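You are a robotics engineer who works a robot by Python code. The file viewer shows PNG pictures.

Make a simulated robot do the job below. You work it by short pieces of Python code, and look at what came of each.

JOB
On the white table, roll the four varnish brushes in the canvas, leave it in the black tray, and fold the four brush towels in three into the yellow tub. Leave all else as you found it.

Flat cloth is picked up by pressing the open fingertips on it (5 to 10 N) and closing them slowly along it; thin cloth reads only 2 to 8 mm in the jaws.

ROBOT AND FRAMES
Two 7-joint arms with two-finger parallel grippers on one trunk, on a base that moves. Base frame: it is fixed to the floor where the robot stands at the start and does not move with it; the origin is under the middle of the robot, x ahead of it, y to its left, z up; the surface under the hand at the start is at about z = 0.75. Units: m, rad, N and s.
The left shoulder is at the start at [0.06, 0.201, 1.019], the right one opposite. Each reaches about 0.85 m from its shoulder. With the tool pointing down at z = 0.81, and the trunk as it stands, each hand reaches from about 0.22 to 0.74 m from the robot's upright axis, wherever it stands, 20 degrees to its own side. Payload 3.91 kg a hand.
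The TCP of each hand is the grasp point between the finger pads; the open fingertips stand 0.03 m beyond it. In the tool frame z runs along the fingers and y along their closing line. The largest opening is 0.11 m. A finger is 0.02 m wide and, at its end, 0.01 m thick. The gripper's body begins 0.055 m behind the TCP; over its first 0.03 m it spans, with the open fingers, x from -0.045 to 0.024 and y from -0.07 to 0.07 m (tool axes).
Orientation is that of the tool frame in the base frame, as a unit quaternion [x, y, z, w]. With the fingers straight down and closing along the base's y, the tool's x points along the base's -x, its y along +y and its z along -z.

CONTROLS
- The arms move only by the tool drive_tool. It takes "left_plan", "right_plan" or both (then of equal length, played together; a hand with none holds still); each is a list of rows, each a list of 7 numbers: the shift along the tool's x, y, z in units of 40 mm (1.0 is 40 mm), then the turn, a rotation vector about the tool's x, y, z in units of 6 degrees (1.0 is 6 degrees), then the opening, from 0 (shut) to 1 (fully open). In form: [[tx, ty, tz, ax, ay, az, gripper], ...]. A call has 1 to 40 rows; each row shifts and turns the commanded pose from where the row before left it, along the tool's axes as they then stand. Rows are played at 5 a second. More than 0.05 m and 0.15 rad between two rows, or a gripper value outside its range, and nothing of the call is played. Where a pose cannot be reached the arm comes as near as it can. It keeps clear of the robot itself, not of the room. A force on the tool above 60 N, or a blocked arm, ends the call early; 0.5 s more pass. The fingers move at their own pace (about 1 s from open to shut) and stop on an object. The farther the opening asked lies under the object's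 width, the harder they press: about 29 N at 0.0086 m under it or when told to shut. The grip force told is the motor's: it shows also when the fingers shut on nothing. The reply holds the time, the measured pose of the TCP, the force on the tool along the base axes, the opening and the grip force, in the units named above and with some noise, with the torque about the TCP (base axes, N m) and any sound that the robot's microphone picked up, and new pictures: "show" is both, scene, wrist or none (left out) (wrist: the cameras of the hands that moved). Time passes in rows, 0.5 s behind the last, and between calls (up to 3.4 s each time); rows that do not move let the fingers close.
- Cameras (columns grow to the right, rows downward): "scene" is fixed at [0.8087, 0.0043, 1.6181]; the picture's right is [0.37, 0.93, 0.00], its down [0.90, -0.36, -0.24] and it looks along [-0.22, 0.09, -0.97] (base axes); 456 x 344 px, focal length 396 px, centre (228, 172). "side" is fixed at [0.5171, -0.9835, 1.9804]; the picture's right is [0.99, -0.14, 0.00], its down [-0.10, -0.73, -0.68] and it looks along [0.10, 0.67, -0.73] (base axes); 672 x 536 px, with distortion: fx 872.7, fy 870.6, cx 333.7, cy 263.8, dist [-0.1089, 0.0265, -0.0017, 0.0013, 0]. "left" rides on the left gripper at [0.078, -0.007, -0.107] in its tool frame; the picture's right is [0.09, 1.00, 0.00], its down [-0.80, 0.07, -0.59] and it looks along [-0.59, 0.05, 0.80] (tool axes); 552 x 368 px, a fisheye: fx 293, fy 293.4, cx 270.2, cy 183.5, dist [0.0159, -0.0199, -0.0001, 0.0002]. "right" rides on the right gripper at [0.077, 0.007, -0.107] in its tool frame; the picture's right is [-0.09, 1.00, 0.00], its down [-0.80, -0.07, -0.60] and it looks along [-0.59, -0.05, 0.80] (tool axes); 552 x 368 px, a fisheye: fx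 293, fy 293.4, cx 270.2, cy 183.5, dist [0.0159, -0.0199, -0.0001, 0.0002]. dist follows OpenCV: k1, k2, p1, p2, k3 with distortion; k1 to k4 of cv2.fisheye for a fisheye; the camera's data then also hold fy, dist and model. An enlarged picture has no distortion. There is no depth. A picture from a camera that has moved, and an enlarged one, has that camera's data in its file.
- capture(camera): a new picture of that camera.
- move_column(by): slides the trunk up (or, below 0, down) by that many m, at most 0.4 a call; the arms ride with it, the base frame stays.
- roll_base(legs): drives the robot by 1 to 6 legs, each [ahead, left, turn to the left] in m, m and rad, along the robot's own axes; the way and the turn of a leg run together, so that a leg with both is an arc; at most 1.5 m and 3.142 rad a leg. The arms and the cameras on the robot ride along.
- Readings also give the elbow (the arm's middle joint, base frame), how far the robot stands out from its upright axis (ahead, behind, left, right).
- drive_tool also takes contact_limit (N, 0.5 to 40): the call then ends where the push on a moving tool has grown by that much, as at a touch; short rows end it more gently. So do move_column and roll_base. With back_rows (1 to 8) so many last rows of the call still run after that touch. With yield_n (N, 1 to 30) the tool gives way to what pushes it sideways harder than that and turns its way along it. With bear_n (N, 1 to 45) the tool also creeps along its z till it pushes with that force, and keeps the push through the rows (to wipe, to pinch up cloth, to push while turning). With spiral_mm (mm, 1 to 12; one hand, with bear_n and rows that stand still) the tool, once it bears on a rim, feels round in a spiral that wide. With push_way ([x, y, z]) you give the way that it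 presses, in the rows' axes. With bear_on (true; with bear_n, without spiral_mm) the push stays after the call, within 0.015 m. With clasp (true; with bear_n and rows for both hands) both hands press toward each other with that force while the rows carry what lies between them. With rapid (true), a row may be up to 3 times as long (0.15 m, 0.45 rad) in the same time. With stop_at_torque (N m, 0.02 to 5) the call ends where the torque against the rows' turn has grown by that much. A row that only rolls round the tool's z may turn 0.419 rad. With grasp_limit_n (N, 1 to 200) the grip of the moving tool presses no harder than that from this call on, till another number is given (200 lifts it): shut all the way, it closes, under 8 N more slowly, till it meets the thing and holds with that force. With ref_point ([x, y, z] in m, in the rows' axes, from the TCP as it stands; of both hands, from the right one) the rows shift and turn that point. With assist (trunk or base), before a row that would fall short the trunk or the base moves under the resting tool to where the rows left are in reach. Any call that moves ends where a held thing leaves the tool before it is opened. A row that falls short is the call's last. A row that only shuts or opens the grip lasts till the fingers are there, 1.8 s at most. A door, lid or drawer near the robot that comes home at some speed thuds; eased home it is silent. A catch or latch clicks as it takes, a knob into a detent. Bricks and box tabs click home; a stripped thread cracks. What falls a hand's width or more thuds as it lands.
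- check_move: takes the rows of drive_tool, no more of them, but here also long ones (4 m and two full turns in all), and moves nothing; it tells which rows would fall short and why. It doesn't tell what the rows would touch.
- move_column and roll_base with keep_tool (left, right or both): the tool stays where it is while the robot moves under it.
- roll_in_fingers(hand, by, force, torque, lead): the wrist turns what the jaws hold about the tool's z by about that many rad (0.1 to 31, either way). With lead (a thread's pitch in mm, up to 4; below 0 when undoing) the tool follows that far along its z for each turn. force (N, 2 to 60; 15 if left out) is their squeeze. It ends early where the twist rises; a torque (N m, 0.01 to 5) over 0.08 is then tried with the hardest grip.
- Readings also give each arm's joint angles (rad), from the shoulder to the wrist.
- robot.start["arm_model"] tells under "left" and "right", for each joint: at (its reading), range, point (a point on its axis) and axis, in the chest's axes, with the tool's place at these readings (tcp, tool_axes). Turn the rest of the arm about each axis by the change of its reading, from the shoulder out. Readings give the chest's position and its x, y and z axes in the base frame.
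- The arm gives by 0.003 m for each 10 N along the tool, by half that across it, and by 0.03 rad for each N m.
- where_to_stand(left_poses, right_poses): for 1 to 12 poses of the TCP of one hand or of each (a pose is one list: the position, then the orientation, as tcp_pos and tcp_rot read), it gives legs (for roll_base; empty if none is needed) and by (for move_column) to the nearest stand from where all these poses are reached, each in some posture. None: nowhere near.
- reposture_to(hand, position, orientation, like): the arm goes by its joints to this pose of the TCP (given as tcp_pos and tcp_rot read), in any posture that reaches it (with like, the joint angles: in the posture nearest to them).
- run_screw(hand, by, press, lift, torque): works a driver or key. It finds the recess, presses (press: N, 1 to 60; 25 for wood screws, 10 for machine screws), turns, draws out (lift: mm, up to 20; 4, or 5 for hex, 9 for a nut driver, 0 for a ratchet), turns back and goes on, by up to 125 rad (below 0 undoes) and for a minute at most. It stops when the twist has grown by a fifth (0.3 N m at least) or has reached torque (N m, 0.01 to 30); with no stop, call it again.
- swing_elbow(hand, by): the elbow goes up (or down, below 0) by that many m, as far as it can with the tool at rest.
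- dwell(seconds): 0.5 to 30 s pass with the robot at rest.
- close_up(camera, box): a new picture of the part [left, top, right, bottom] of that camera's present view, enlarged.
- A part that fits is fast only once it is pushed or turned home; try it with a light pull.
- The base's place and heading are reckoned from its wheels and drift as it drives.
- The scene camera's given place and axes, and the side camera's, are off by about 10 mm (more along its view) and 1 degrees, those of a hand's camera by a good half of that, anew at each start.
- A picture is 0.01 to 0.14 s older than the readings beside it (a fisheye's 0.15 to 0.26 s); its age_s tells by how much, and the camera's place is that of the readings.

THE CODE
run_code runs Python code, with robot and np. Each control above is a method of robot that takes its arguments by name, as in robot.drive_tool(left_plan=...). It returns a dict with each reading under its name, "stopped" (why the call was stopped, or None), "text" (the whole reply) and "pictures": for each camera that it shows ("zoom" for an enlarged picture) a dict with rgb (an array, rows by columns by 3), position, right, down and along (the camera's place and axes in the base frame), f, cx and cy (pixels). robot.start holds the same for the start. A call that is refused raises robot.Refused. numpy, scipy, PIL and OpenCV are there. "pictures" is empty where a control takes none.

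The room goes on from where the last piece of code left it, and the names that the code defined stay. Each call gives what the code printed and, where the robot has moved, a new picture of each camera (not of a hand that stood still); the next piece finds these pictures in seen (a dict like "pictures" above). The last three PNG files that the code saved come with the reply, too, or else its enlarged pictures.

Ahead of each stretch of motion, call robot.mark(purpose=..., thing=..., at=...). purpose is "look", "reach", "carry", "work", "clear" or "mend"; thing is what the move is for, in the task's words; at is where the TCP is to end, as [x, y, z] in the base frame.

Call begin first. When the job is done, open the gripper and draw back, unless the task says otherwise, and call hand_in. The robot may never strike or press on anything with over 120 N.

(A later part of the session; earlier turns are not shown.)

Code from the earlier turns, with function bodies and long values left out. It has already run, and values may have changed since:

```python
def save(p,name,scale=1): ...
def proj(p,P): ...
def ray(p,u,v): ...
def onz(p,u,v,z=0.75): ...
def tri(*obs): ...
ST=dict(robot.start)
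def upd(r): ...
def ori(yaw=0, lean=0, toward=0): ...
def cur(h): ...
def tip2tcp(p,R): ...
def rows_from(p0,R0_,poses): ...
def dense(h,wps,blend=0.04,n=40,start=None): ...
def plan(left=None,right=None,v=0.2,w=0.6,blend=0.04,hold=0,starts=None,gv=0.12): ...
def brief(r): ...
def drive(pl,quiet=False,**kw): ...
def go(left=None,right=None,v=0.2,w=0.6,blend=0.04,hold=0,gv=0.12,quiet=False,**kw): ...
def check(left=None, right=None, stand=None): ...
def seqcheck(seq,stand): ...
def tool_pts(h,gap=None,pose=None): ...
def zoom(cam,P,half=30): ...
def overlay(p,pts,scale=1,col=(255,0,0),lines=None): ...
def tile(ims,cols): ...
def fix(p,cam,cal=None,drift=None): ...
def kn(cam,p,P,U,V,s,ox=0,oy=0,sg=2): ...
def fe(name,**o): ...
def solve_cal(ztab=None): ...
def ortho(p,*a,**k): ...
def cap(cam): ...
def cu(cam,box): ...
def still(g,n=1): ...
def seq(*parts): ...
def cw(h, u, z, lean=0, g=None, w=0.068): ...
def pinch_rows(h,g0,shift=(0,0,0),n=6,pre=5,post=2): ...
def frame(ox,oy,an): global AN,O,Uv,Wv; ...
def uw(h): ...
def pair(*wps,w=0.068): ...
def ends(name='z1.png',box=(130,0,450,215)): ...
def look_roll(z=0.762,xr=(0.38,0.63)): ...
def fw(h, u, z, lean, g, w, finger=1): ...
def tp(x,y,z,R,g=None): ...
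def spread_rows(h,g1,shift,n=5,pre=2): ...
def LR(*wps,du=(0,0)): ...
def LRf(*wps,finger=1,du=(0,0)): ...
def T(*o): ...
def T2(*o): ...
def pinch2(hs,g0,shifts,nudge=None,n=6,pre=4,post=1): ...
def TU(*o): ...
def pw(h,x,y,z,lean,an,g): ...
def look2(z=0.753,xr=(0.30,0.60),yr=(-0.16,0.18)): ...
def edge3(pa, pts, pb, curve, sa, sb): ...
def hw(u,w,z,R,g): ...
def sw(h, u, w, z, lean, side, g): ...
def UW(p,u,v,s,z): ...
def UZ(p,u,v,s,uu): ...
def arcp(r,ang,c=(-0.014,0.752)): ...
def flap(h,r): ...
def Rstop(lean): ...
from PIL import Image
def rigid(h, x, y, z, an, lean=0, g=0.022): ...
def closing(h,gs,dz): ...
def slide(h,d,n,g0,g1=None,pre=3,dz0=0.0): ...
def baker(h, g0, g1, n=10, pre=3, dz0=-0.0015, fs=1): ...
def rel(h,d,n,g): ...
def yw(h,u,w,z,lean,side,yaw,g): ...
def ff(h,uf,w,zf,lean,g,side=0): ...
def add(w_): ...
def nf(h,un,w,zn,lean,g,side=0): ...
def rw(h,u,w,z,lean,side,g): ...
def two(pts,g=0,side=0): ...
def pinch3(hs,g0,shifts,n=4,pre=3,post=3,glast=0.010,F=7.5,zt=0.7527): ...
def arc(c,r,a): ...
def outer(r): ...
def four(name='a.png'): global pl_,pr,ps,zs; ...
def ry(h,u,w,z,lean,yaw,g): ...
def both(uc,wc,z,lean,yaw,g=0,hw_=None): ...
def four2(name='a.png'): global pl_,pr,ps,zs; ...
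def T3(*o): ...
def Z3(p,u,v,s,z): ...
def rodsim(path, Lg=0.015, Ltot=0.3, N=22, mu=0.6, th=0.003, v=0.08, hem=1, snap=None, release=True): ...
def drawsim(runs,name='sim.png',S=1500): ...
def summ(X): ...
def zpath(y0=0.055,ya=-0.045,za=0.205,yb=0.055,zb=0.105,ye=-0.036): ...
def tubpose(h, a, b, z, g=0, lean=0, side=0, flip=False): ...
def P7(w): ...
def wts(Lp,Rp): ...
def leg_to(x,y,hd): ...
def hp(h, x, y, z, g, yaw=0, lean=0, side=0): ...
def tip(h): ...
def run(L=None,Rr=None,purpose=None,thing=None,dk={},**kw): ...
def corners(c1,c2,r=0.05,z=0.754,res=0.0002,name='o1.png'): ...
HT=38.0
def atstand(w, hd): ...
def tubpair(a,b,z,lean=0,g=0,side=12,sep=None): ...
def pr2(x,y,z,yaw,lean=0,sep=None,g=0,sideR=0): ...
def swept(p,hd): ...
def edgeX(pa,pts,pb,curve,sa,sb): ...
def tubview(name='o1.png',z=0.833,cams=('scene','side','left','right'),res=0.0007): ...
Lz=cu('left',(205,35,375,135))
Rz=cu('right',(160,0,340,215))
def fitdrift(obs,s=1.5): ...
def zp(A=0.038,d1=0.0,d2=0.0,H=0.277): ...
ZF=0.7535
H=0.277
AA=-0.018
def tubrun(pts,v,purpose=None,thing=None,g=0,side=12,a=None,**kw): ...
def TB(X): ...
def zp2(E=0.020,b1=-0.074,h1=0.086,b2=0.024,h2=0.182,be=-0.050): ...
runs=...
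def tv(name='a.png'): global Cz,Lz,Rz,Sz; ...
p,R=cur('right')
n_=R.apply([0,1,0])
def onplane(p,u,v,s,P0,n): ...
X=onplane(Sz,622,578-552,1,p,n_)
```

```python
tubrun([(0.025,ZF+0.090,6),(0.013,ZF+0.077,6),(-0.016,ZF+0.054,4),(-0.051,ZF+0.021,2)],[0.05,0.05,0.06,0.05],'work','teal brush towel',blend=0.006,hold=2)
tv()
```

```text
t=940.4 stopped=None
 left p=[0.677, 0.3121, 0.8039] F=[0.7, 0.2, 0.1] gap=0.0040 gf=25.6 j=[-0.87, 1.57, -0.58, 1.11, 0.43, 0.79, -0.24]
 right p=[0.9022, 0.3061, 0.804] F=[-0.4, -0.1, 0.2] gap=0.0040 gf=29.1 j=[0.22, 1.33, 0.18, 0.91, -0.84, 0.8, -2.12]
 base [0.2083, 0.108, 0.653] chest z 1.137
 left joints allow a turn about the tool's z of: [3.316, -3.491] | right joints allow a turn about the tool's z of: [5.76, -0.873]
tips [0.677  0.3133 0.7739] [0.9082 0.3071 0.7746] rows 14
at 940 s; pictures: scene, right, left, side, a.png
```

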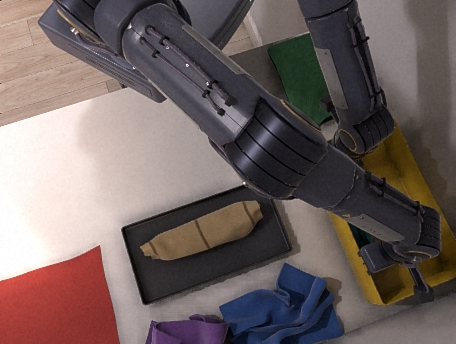

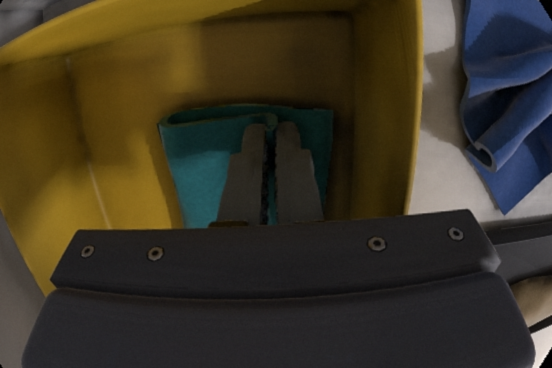

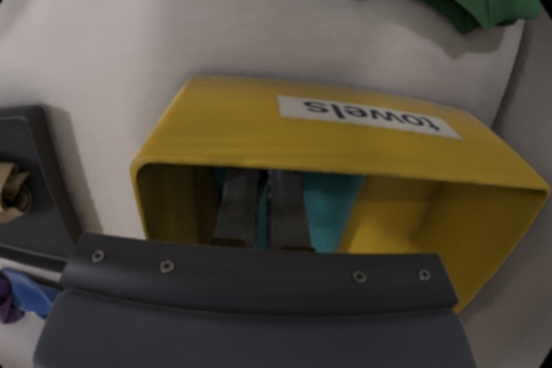

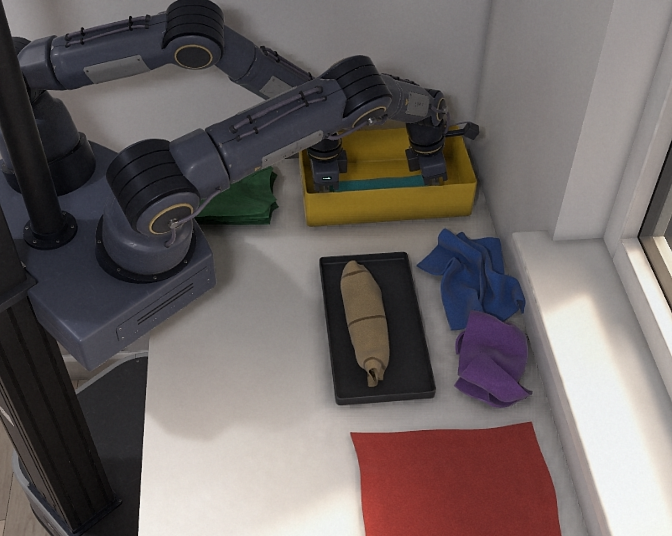

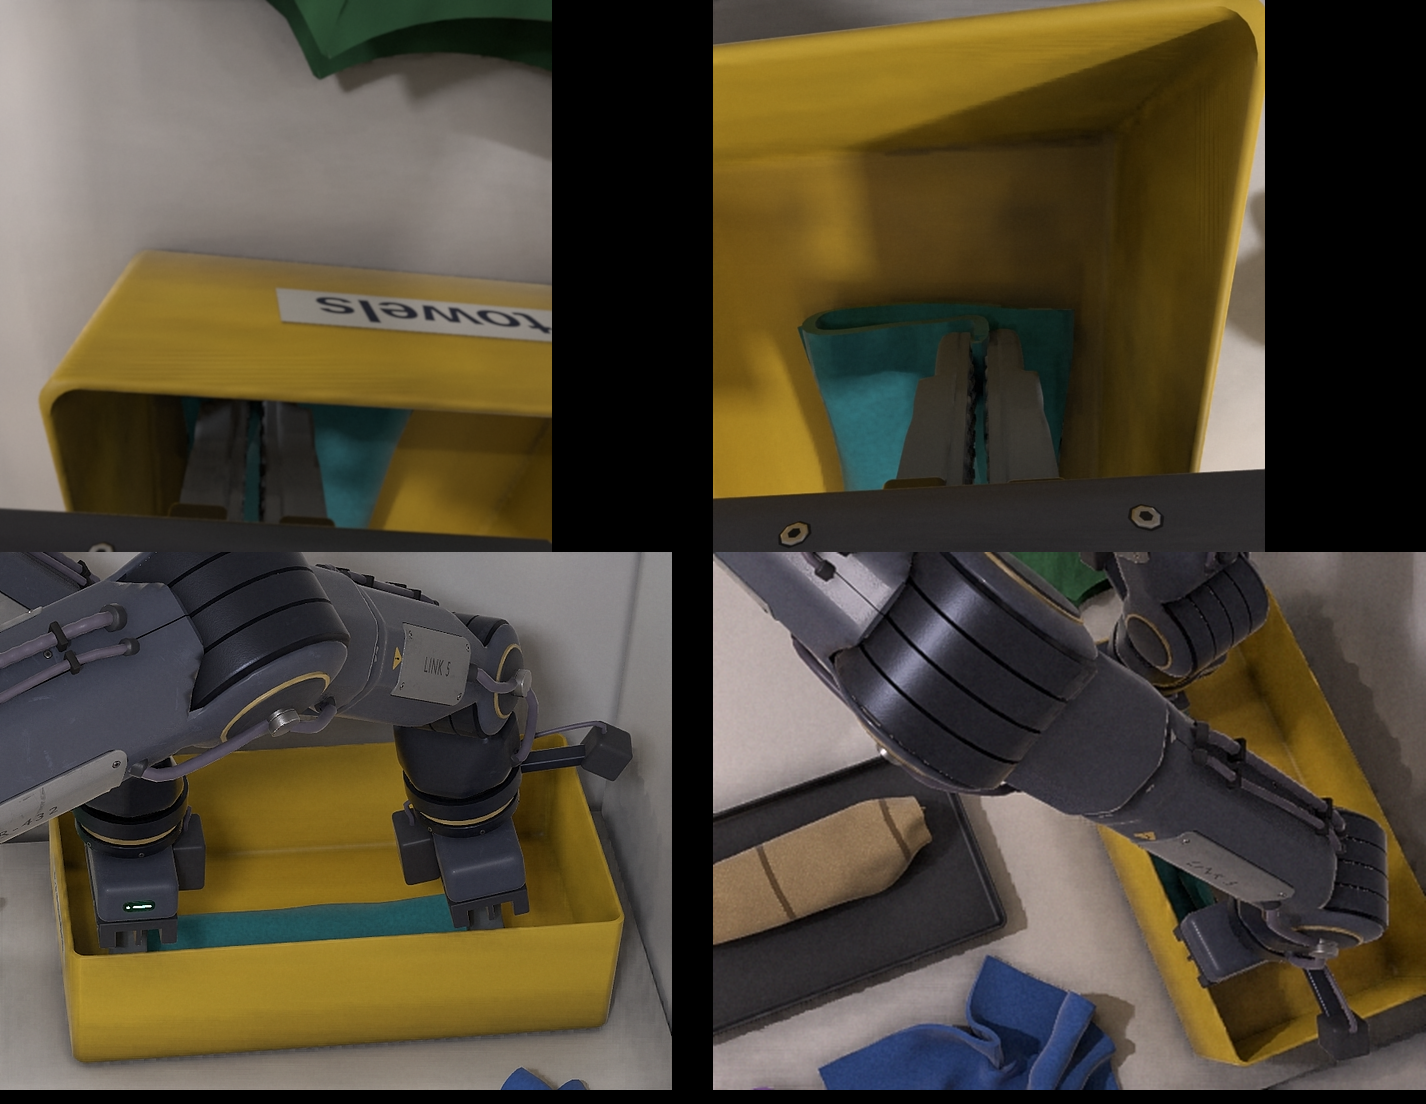

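```python
print('fold2',[TB(onz(Rz,u-713,v,0.768)).tolist() for u,v in[(805,330),(830,410),(842,485)]],[TB(onz(Lz,u,v,0.768)).tolist() for u,v in[(410,412),(372,525)]])
W=[tubpair(AA,-0.052,ZF+0.0205,2,0.011),tubpair(AA,-0.053,ZF+0.0205,1,0.018),tubpair(AA,-0.054,ZF+0.035,0,0.018),tubpair(AA,-0.045,ZF+0.075,0,0.018)]
run([w[0] for w in W],[w[1] for w in W],'clear','teal brush towel',v=[0.03,0.03,0.04,0.08],gv=0.03,blend=0.004,hold=1)
tv()
```

```text
fold2 [[0.1117, 0.0144, 0.768], [0.0801, 0.0124, 0.768], [0.0455, 0.0151, 0.768]] [[-0.1202, 0.0134, 0.768], [-0.0508, 0.0138, 0.768]]
t=942.6 stopped=None
 left p=[0.6777, 0.3183, 0.8593] F=[0.5, 0.2, 0.1] gap=0.0180 gf=0.0 j=[-0.87, 1.43, -0.57, 1.18, 0.41, 0.85, -0.28]
 right p=[0.9019, 0.3122, 0.8582] F=[0.0, -0.4, -0.1] gap=0.0180 gf=0.1 j=[0.18, 1.24, 0.2, 0.94, -0.86, 0.91, -2.1]
 base [0.2083, 0.108, 0.653] chest z 1.137
 left joints allow a turn about the tool's z of: [3.316, -3.665] | right joints allow a turn about the tool's z of: [5.585, -0.873]
tips [0.6778 0.3184 0.8293] [0.9082 0.3121 0.8289] rows 10
at 943 s; pictures: scene, right, left, side, a.png
```

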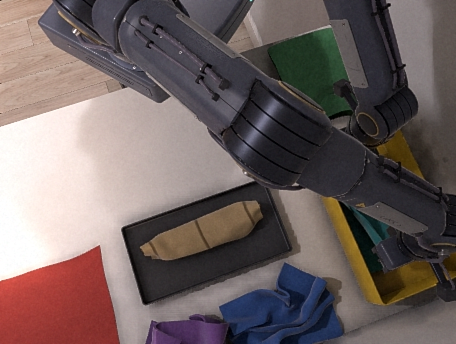

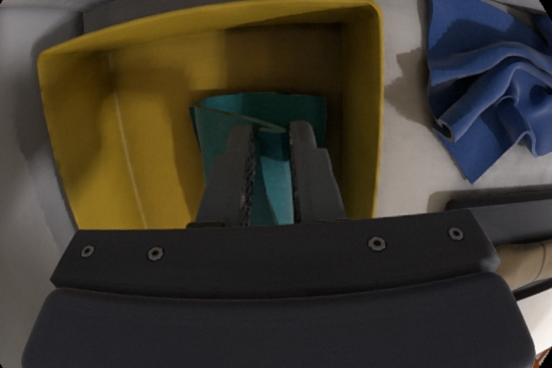

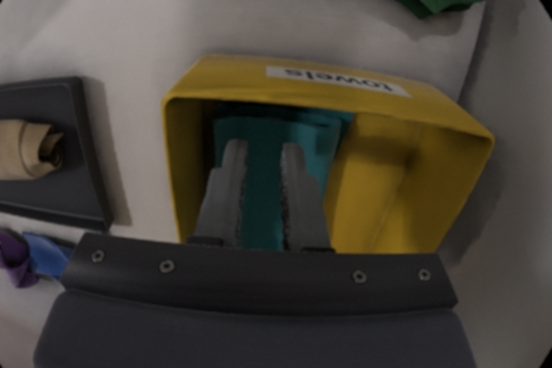

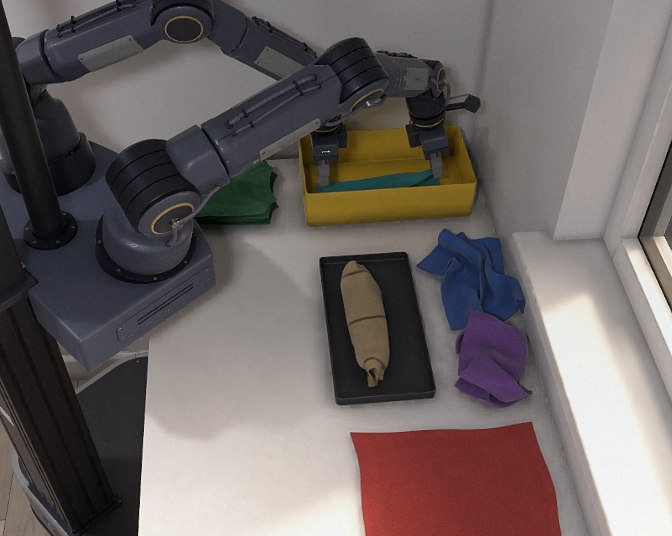

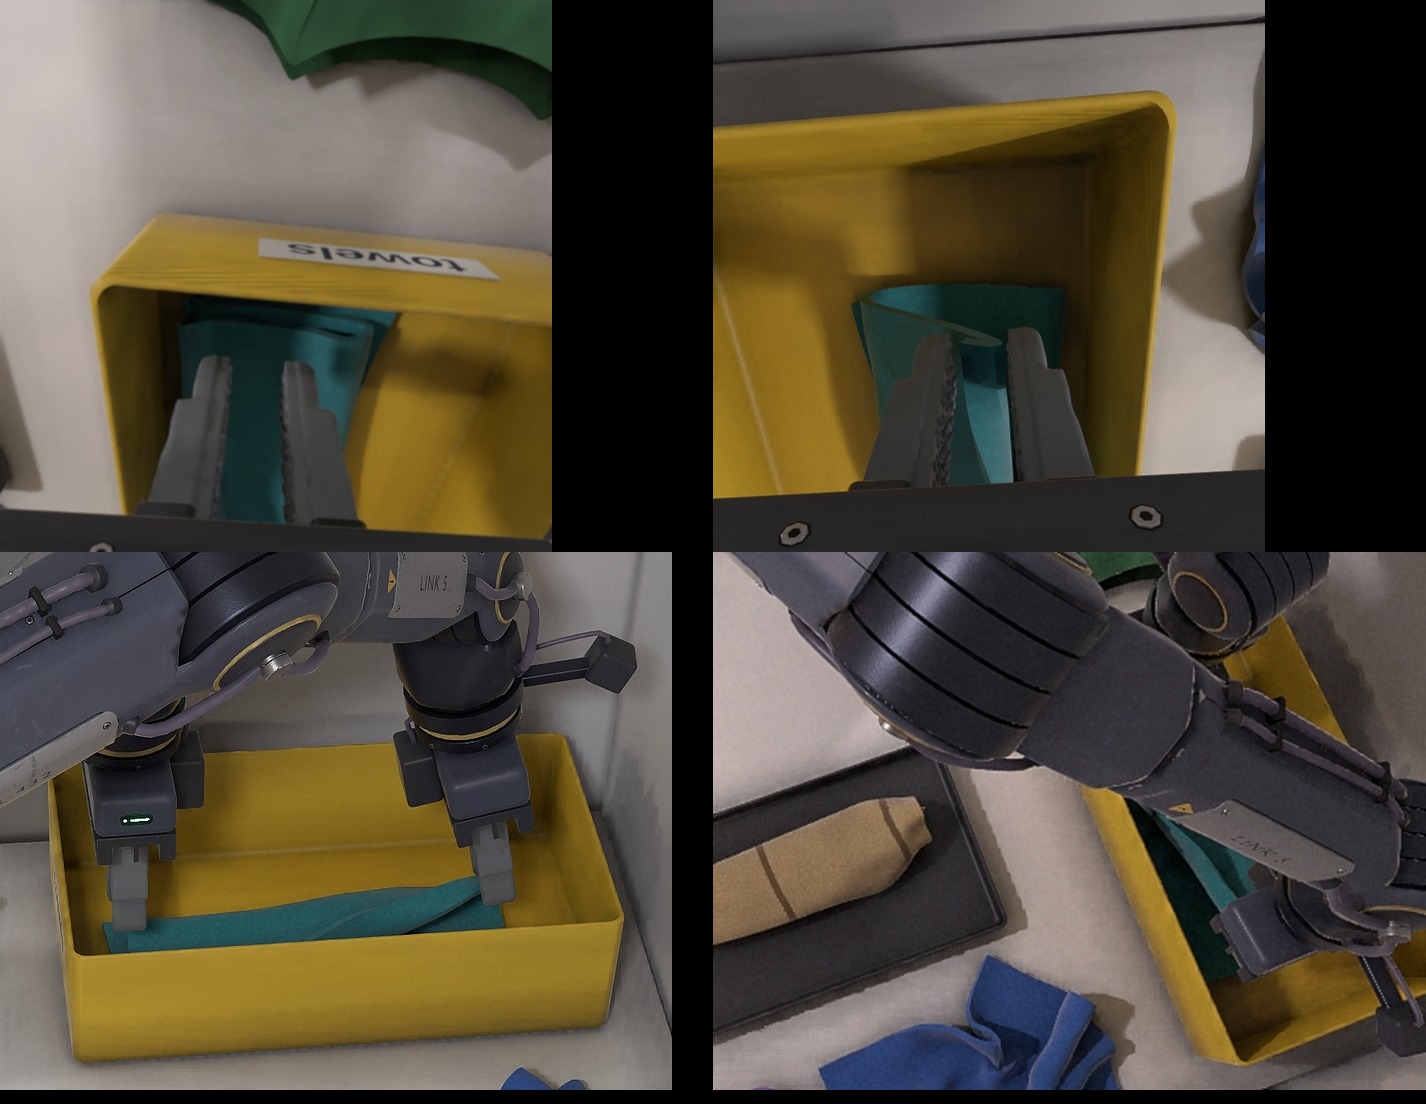

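```python
W=[tubpair(AA,-0.050,ZF+0.045,0,0.018),tubpair(AA,-0.050,ZF+0.032,0,0.024),tubpair(AA,-0.046,ZF+0.032,0,0.038)]
run(None,[w[1] for w in W],'clear','teal brush towel',v=[0.06,0.04,0.03],gv=0.04,blend=0.004,hold=2)
tv()
```

```text
t=944.4 stopped=None
 left p=[0.6777, 0.3184, 0.8591] F=[0.2, 0.3, 0.3] gap=0.0180 gf=0.1 j=[-0.87, 1.43, -0.57, 1.18, 0.41, 0.85, -0.28]
 right p=[0.9017, 0.3119, 0.8143] F=[0.1, -0.3, -0.1] gap=0.0380 gf=0.0 j=[0.19, 1.33, 0.18, 0.89, -0.87, 0.86, -2.1]
 base [0.2083, 0.108, 0.653] chest z 1.137
 right joints allow a turn about the tool's z of: [5.585, -0.873]
tips [0.6778 0.3185 0.8291] [0.908  0.3117 0.785 ] rows 9
at 944 s; pictures: scene, right, side, a.png
```

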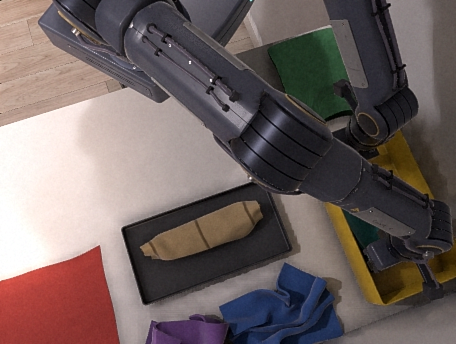

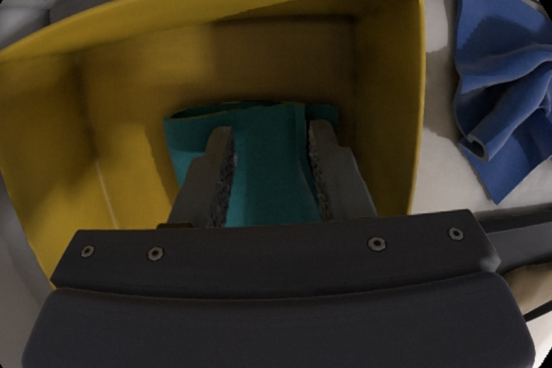

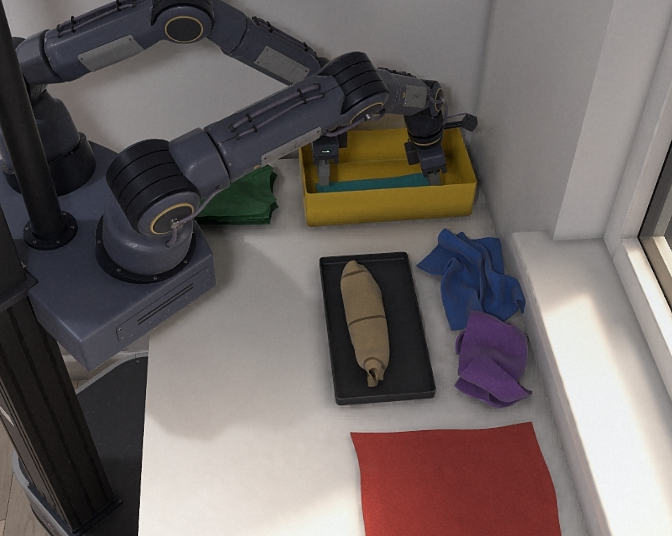

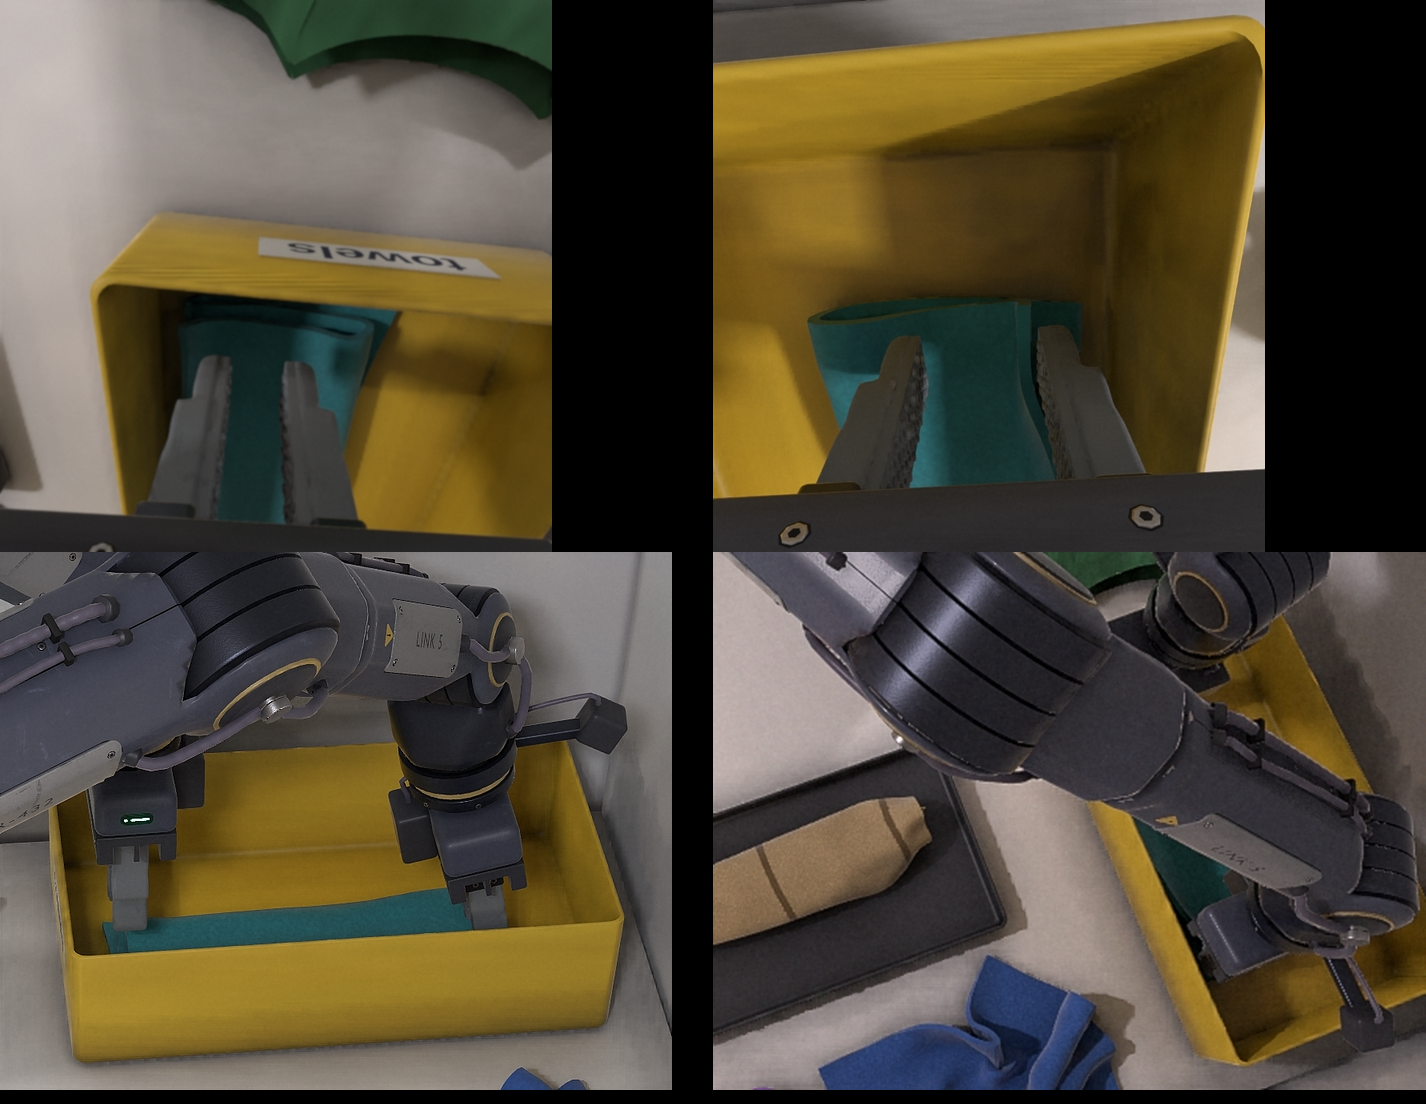

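```python
W=[tubpair(AA,-0.046,0.86,0,0.036),tubpair(-0.05,-0.045,0.905,0,0.036,8),tubpair(-0.10,-0.06,0.915,0,0.036,4)]
run([w[0] for w in W],[w[1] for w in W],'clear','teal brush towel',v=[0.12,0.18,0.18],blend=0.025,dk=dict(quiet=True))
tv()
robot.mark(purpose='reach',thing='red brush towel',at=[0.665,-0.226,0.83])
r=upd(robot.roll_base(legs=[[0,0,float(np.radians(-25)-ST['robot x, y, heading'][2])]]));brief(r);print(tip('left'),tip('right'))
save(cu('scene',(290,105,456,315)),'b.png',2.2)
```

```text
tips [0.5949 0.3062 0.9154] [0.8255 0.3005 0.915 ] rows 7
t=949.5 stopped=None
 left p=[0.5647, -0.1352, 0.9449] F=[0.4, 0.1, 0.2] gap=0.0356 gf=0.1 j=[-1.06, 1.12, -0.62, 1.6, 0.39, 0.8, -0.31]
 right p=[0.6671, -0.3398, 0.9449] F=[-0.1, -0.2, 0.0] gap=0.0380 gf=0.1 j=[0.16, 0.96, 0.27, 1.25, -0.74, 1.02, -2.05]
 base [0.2086, 0.1119, -0.431] chest z 1.137
[ 0.5647 -0.1351  0.9149] [ 0.668  -0.3417  0.915 ]
at 949 s; pictures: scene, right, left, side, a.png, b.png
```

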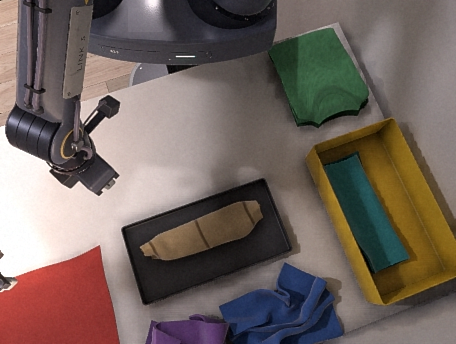

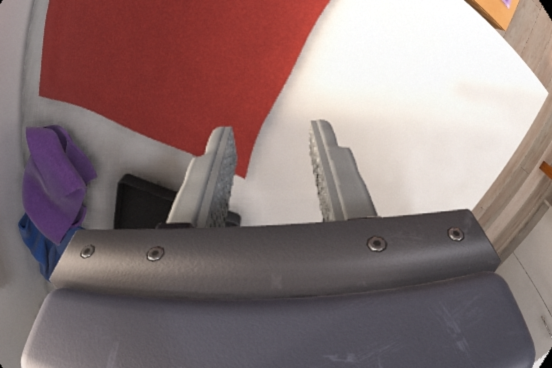

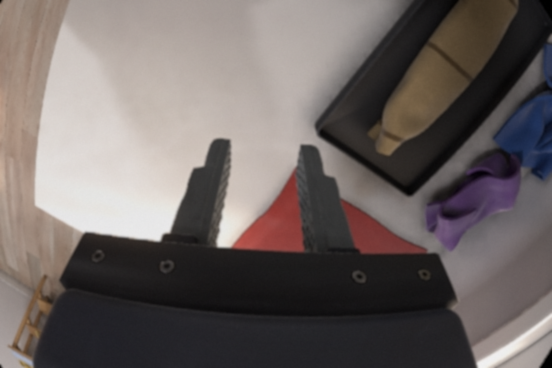

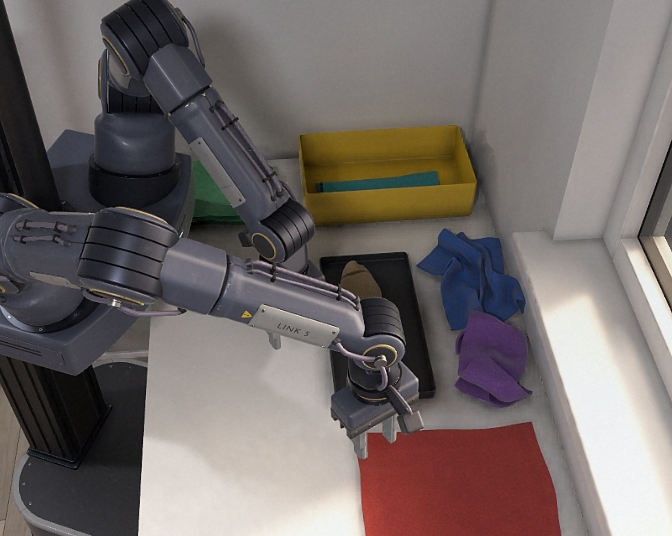

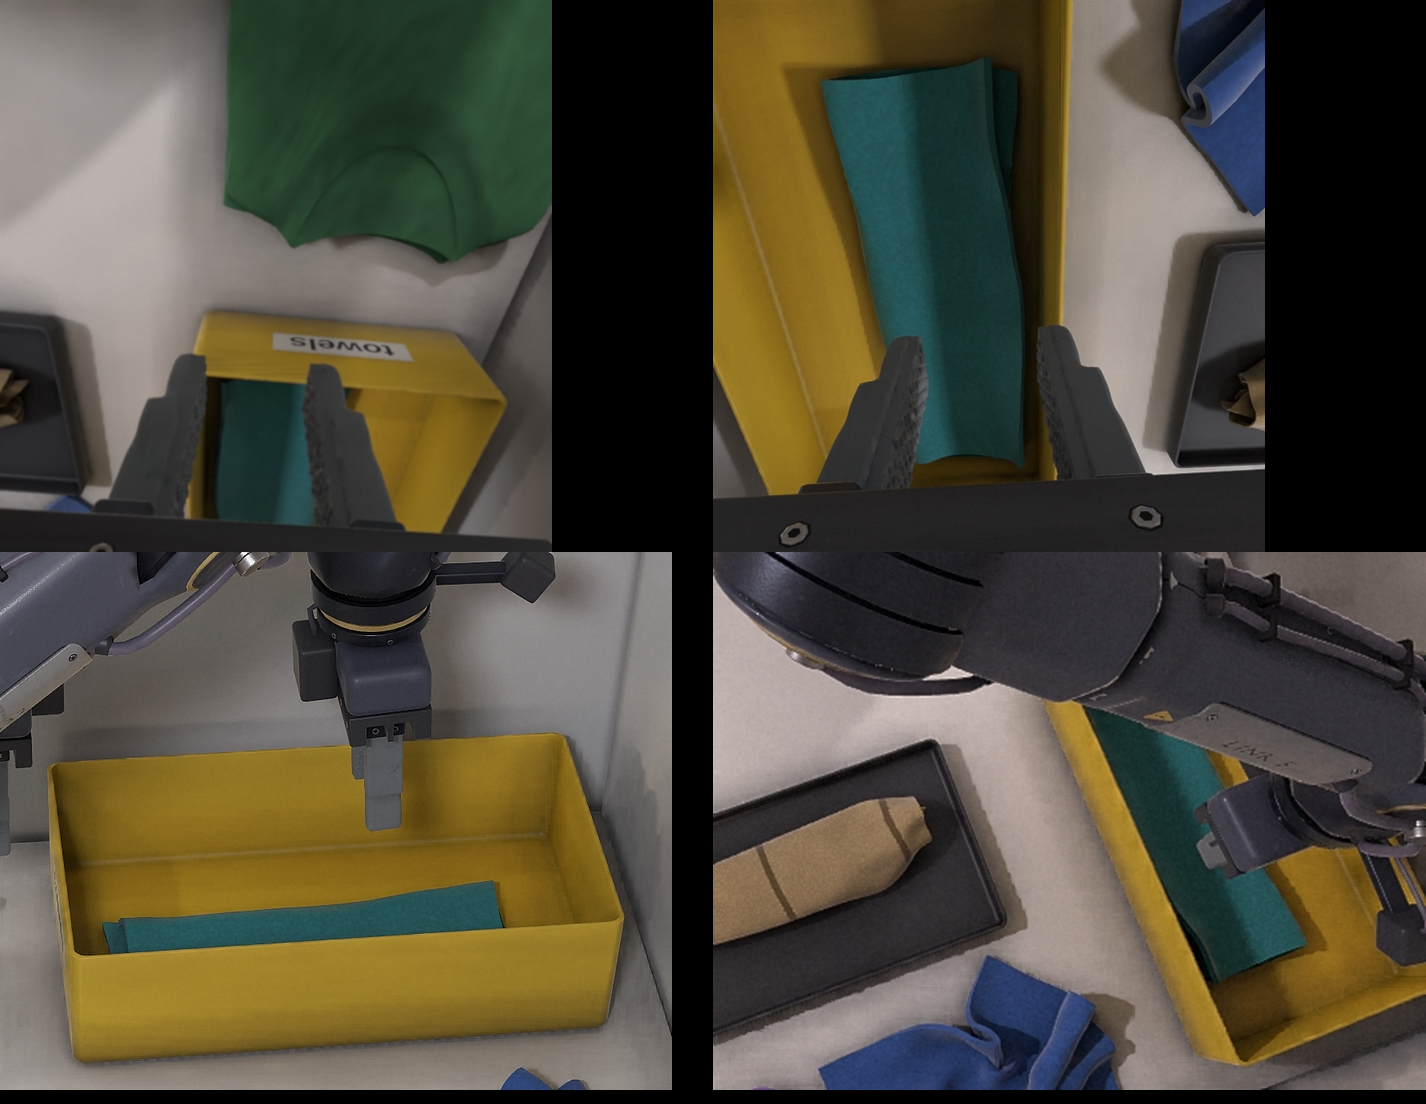

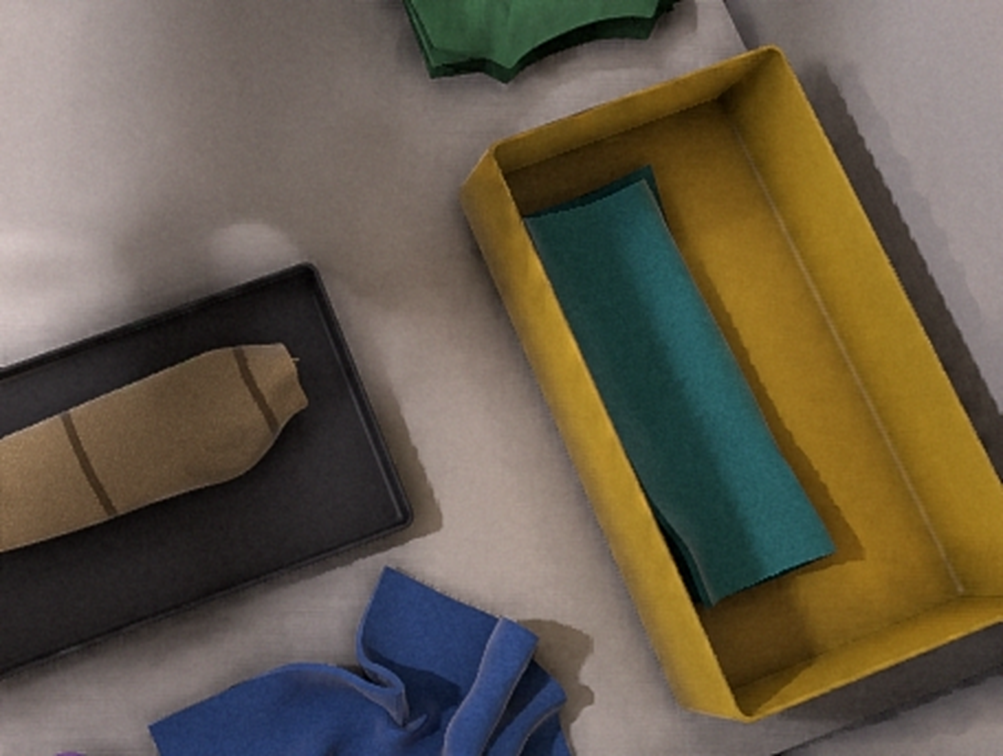

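```python
run([hp('left',0.64,-0.20,0.86,0.036,6),hp('left',0.667,-0.226,0.795,0.036,3,-3)],[hp('right',0.66,-0.42,0.86,0.036,6),hp('right',0.656,-0.458,0.795,0.036,-3,-3)],'reach','red brush towel',v=[0.2,0.15],blend=0.04,hold=1)
corners((0.66,-0.22),(0.65,-0.465),r=0.06)
```

```text
t=951.4 stopped=None
 left p=[0.6652, -0.2258, 0.8246] F=[0.0, 0.1, 0.3] gap=0.0356 gf=0.1 j=[-0.72, 1.57, -0.51, 0.88, 0.24, 0.92, -0.6]
 right p=[0.6543, -0.4573, 0.8248] F=[-0.1, -0.1, 0.1] gap=0.0380 gf=0.1 j=[0.36, 1.25, 0.21, 0.87, -0.62, 0.96, -1.93]
 base [0.2086, 0.1119, -0.43] chest z 1.137
 left joints allow a turn about the tool's z of: [2.793, -3.84] | right joints allow a turn about the tool's z of: [5.411, -1.222]
tips [ 0.6667 -0.2257  0.7946] [ 0.6559 -0.4573  0.7948] rows 8
at 951 s; pictures: scene, right, left, side, o1.png
```

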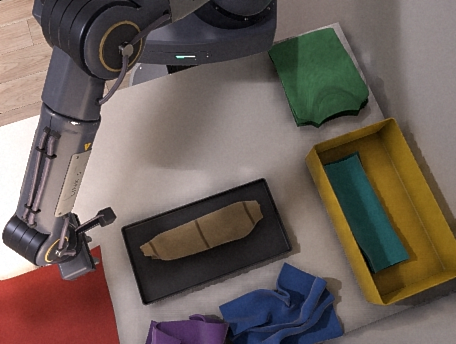

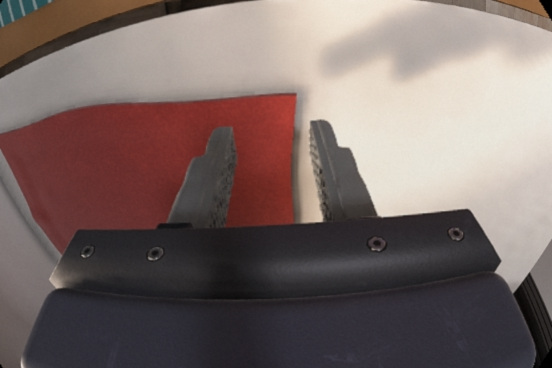

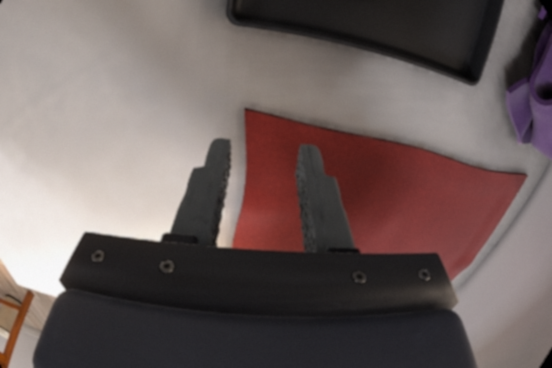

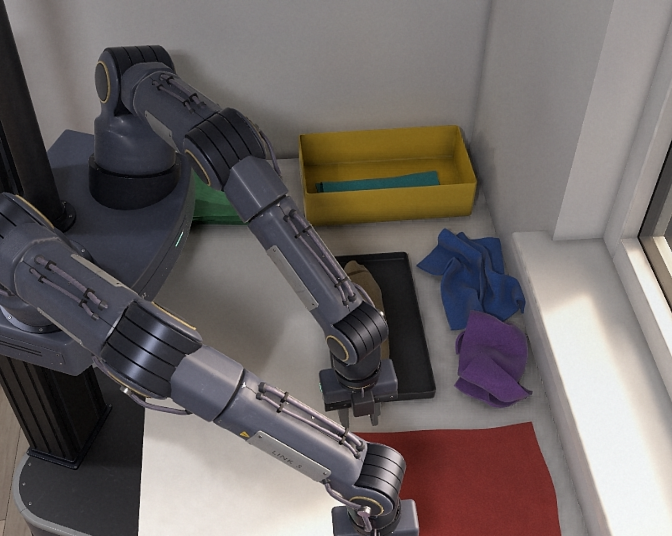

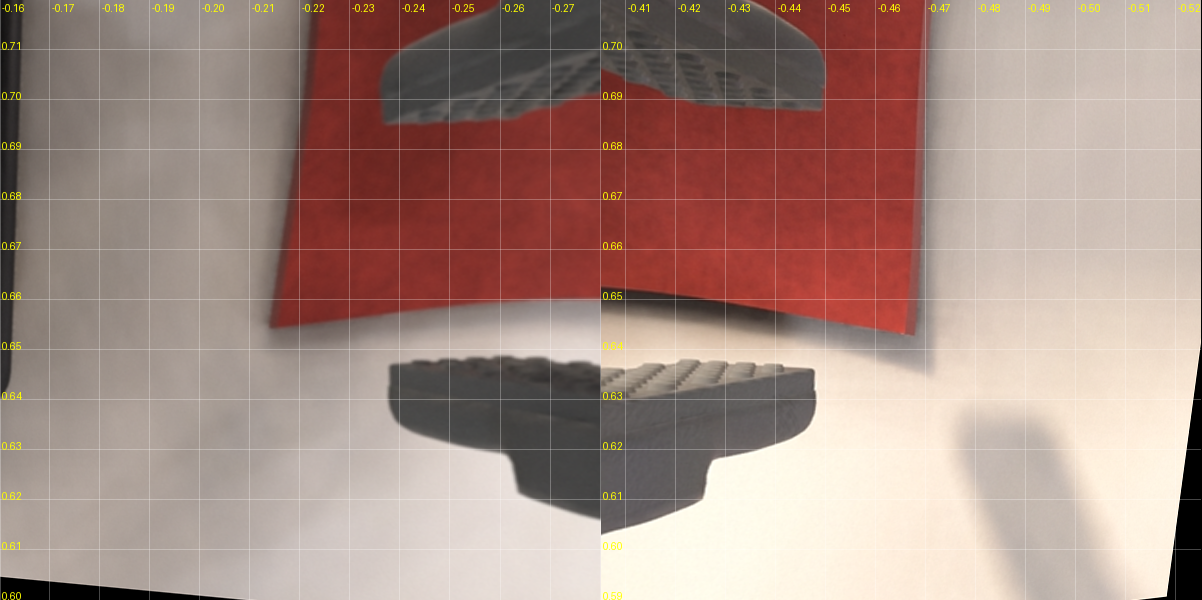

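```python
LIM=[24]
def firm(hs,up=0.003):
    if all(ST[h+'_finger_force']>18 for h in hs): return True
    LIM[0]=50-LIM[0]
    drive({h+'_plan':rel(h,[0,0,up],1,0)+still(0,2) for h in hs},grasp_limit_n=LIM[0],quiet=True)
    print([(h,ST[h+'_finger_gap'],ST[h+'_finger_force']) for h in hs])
    return all(ST[h+'_finger_force']>18 and ST[h+'_finger_gap']>0.002 for h in hs)
run([hp('left',0.6707,-0.2272,0.758,0.036,3,-4)],[hp('right',0.6598,-0.4572,0.758,0.036,-5,-4)],'reach','red brush towel',v=0.07,hold=0,dk=dict(quiet=True))
robot.mark(purpose='work',thing='red brush towel',at=[0.686,-0.227,0.783])
ok=pinch3(['left','right'],0.036,{'left':[0.016,0.0005,0],'right':[0.016,-0.001,0]},n=4,pre=3,post=2,glast=0.014,F=7,zt=0.754);print(ok,tip('left'),tip('right'))
print(firm(['left','right']))
ends('z1.png',(200,70,340,200))
```

```text
tips [ 0.6707 -0.2282  0.7586] [ 0.6601 -0.4587  0.7583] rows 4
left [ 0.2172 -0.2262  0.7529] gap 0.0042 gf 29.2 F [0.3, -1.2, 5.5]
right [ 0.206  -0.4564  0.7526] gap 0.0044 gf 29.1 F [-2.1, 0.7, 7.3]
True [ 0.6872 -0.2292  0.7529] [ 0.676  -0.4594  0.7526]
True
at 955 s; pictures: scene, right, left, side, z1.png
```

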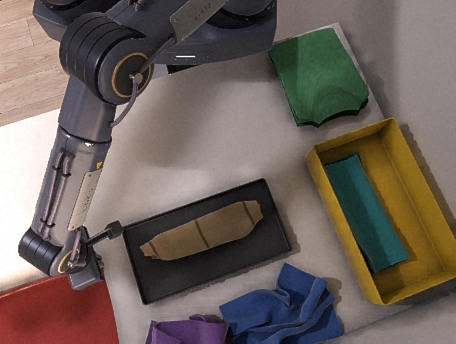

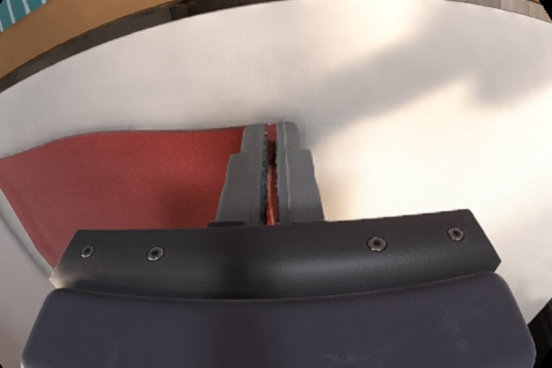

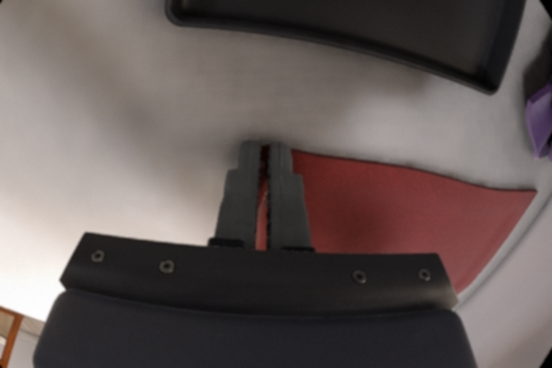

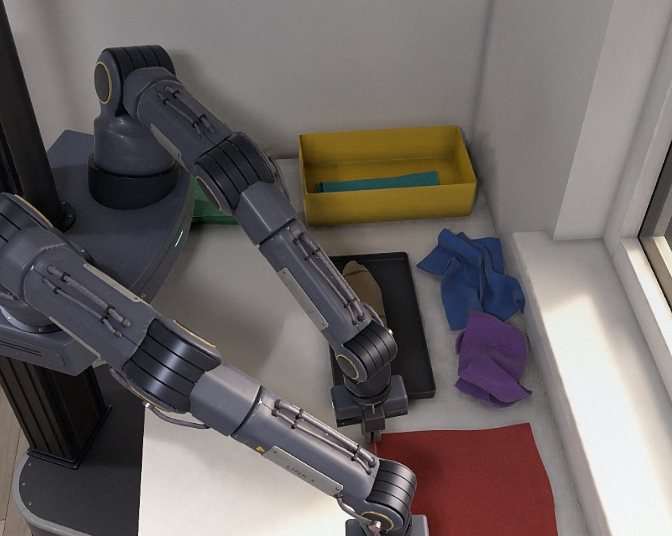

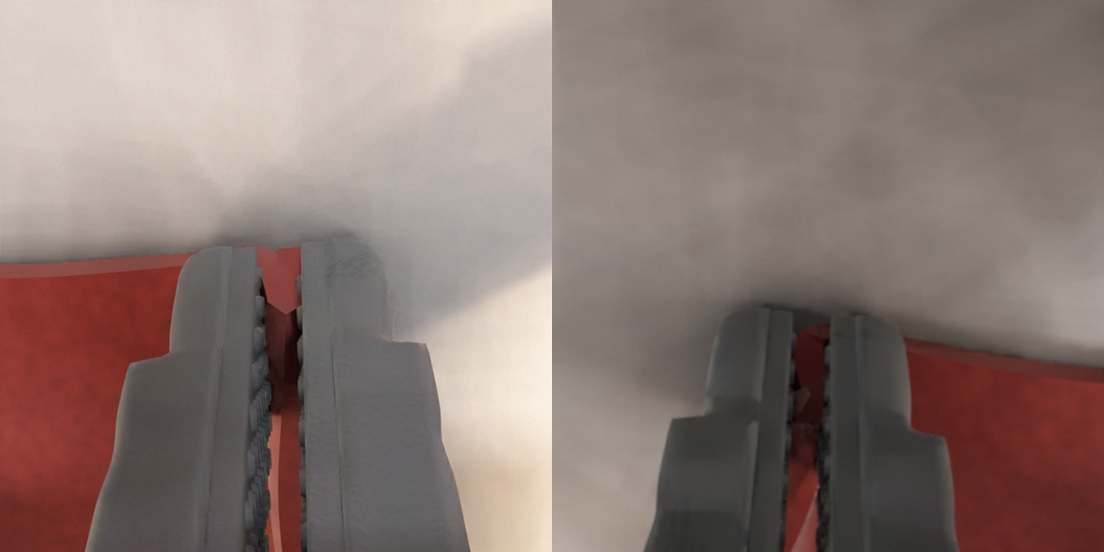

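```python
SEP=0.2315
cL,cR=[atstand(w,HT) for w in tubpair(-0.095,-0.05,1.128,0)]
W=[pr2(0.688,-0.345,0.80,-3,-4,0.231),pr2(0.695,-0.345,0.92,-2,-2),pr2(0.675,-0.34,1.05,2,0,sideR=5),(cL,cR)]
run([w[0] for w in W],[w[1] for w in W],'carry','red brush towel',v=[0.08,0.16,0.12,0.12],w=0.4,blend=0.03,hold=2)
print(ST['left_mean force'],ST['right_mean force'],np.linalg.norm(tip('left')-tip('right')))
```

```text
t=959.9 stopped=None
 left p=[0.5705, -0.1433, 1.1559] F=[0.5, -0.5, 0.0] gap=0.0040 gf=29.1 j=[-1.14, 0.83, -0.7, 1.31, 0.21, 1.35, -0.18]
 right p=[0.6669, -0.3436, 1.1547] F=[-0.6, 0.1, -0.2] gap=0.0042 gf=28.7 j=[-0.01, 0.67, 0.27, 1.11, -0.69, 1.36, -2.12]
 base [0.2086, 0.1119, -0.43] chest z 1.137
 left joints allow a turn about the tool's z of: [3.316, -3.665] | right joints allow a turn about the tool's z of: [5.585, -0.873]
tips [ 0.5704 -0.1432  1.1259] [ 0.6697 -0.3492  1.1254] rows 22
[0.4, -0.27, 0.07] [-0.34, 0.1, -0.17] 0.22868480491716103
at 960 s; pictures: scene, right, left, side
```

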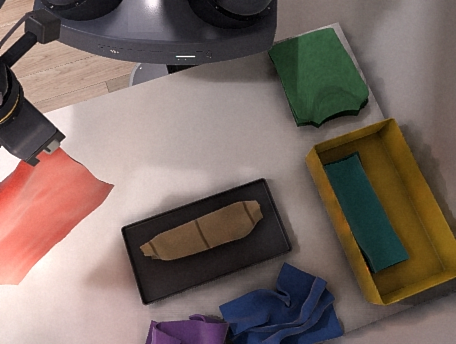

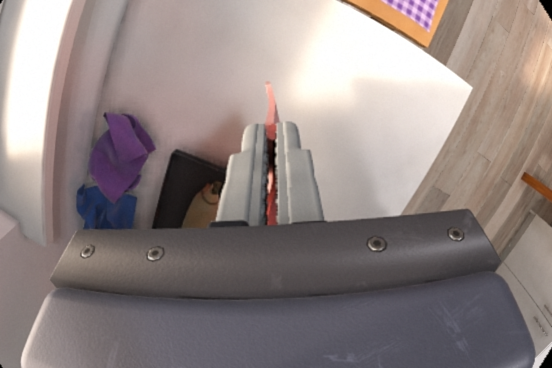

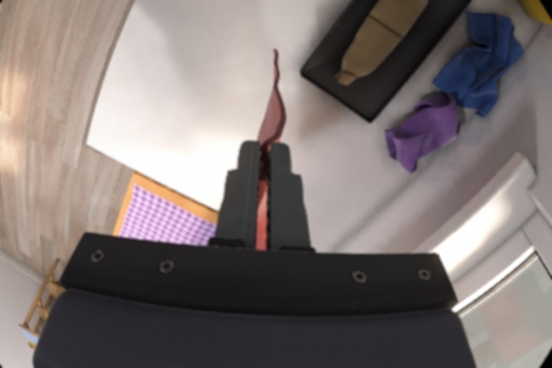

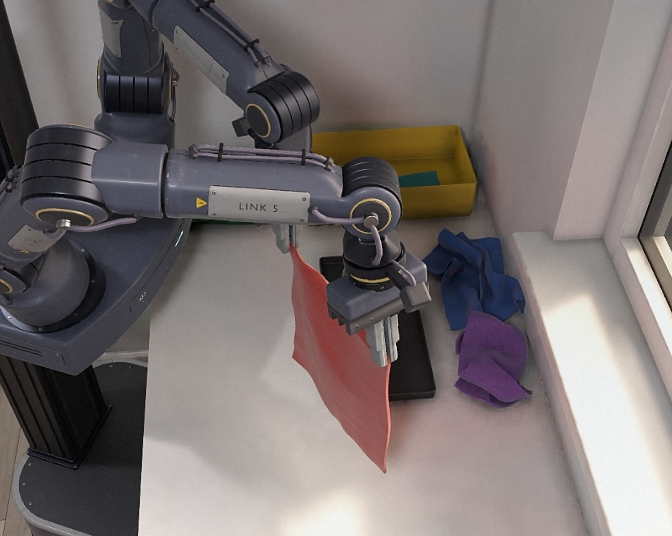

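```python
S=cap('side');C=cap('scene');Lc=cap('left');Rc=cap('right')
print('LB',T3((S,292,356,1),(C,114,185,1),(Lc,275,49,1)))
print('RB',T3((S,385,472,1),(C,18,284,1),(Rc,268,82,1)))
tile([Image.fromarray(q['rgb']) for q in(cu('left',(215,90,325,200)),cu('side',(260,205,350,295)),cu('scene',(0,125,110,210)),cu('right',(215,80,325,190)))],2).save('a.png')
```

```text
LB (array([ 0.5726, -0.1315,  0.8558]), [0.4, 1.2, 1.6])
RB (array([ 0.6846, -0.3549,  0.8501]), [1.0, 0.9, 1.8])
at 961 s; pictures: a.png
```

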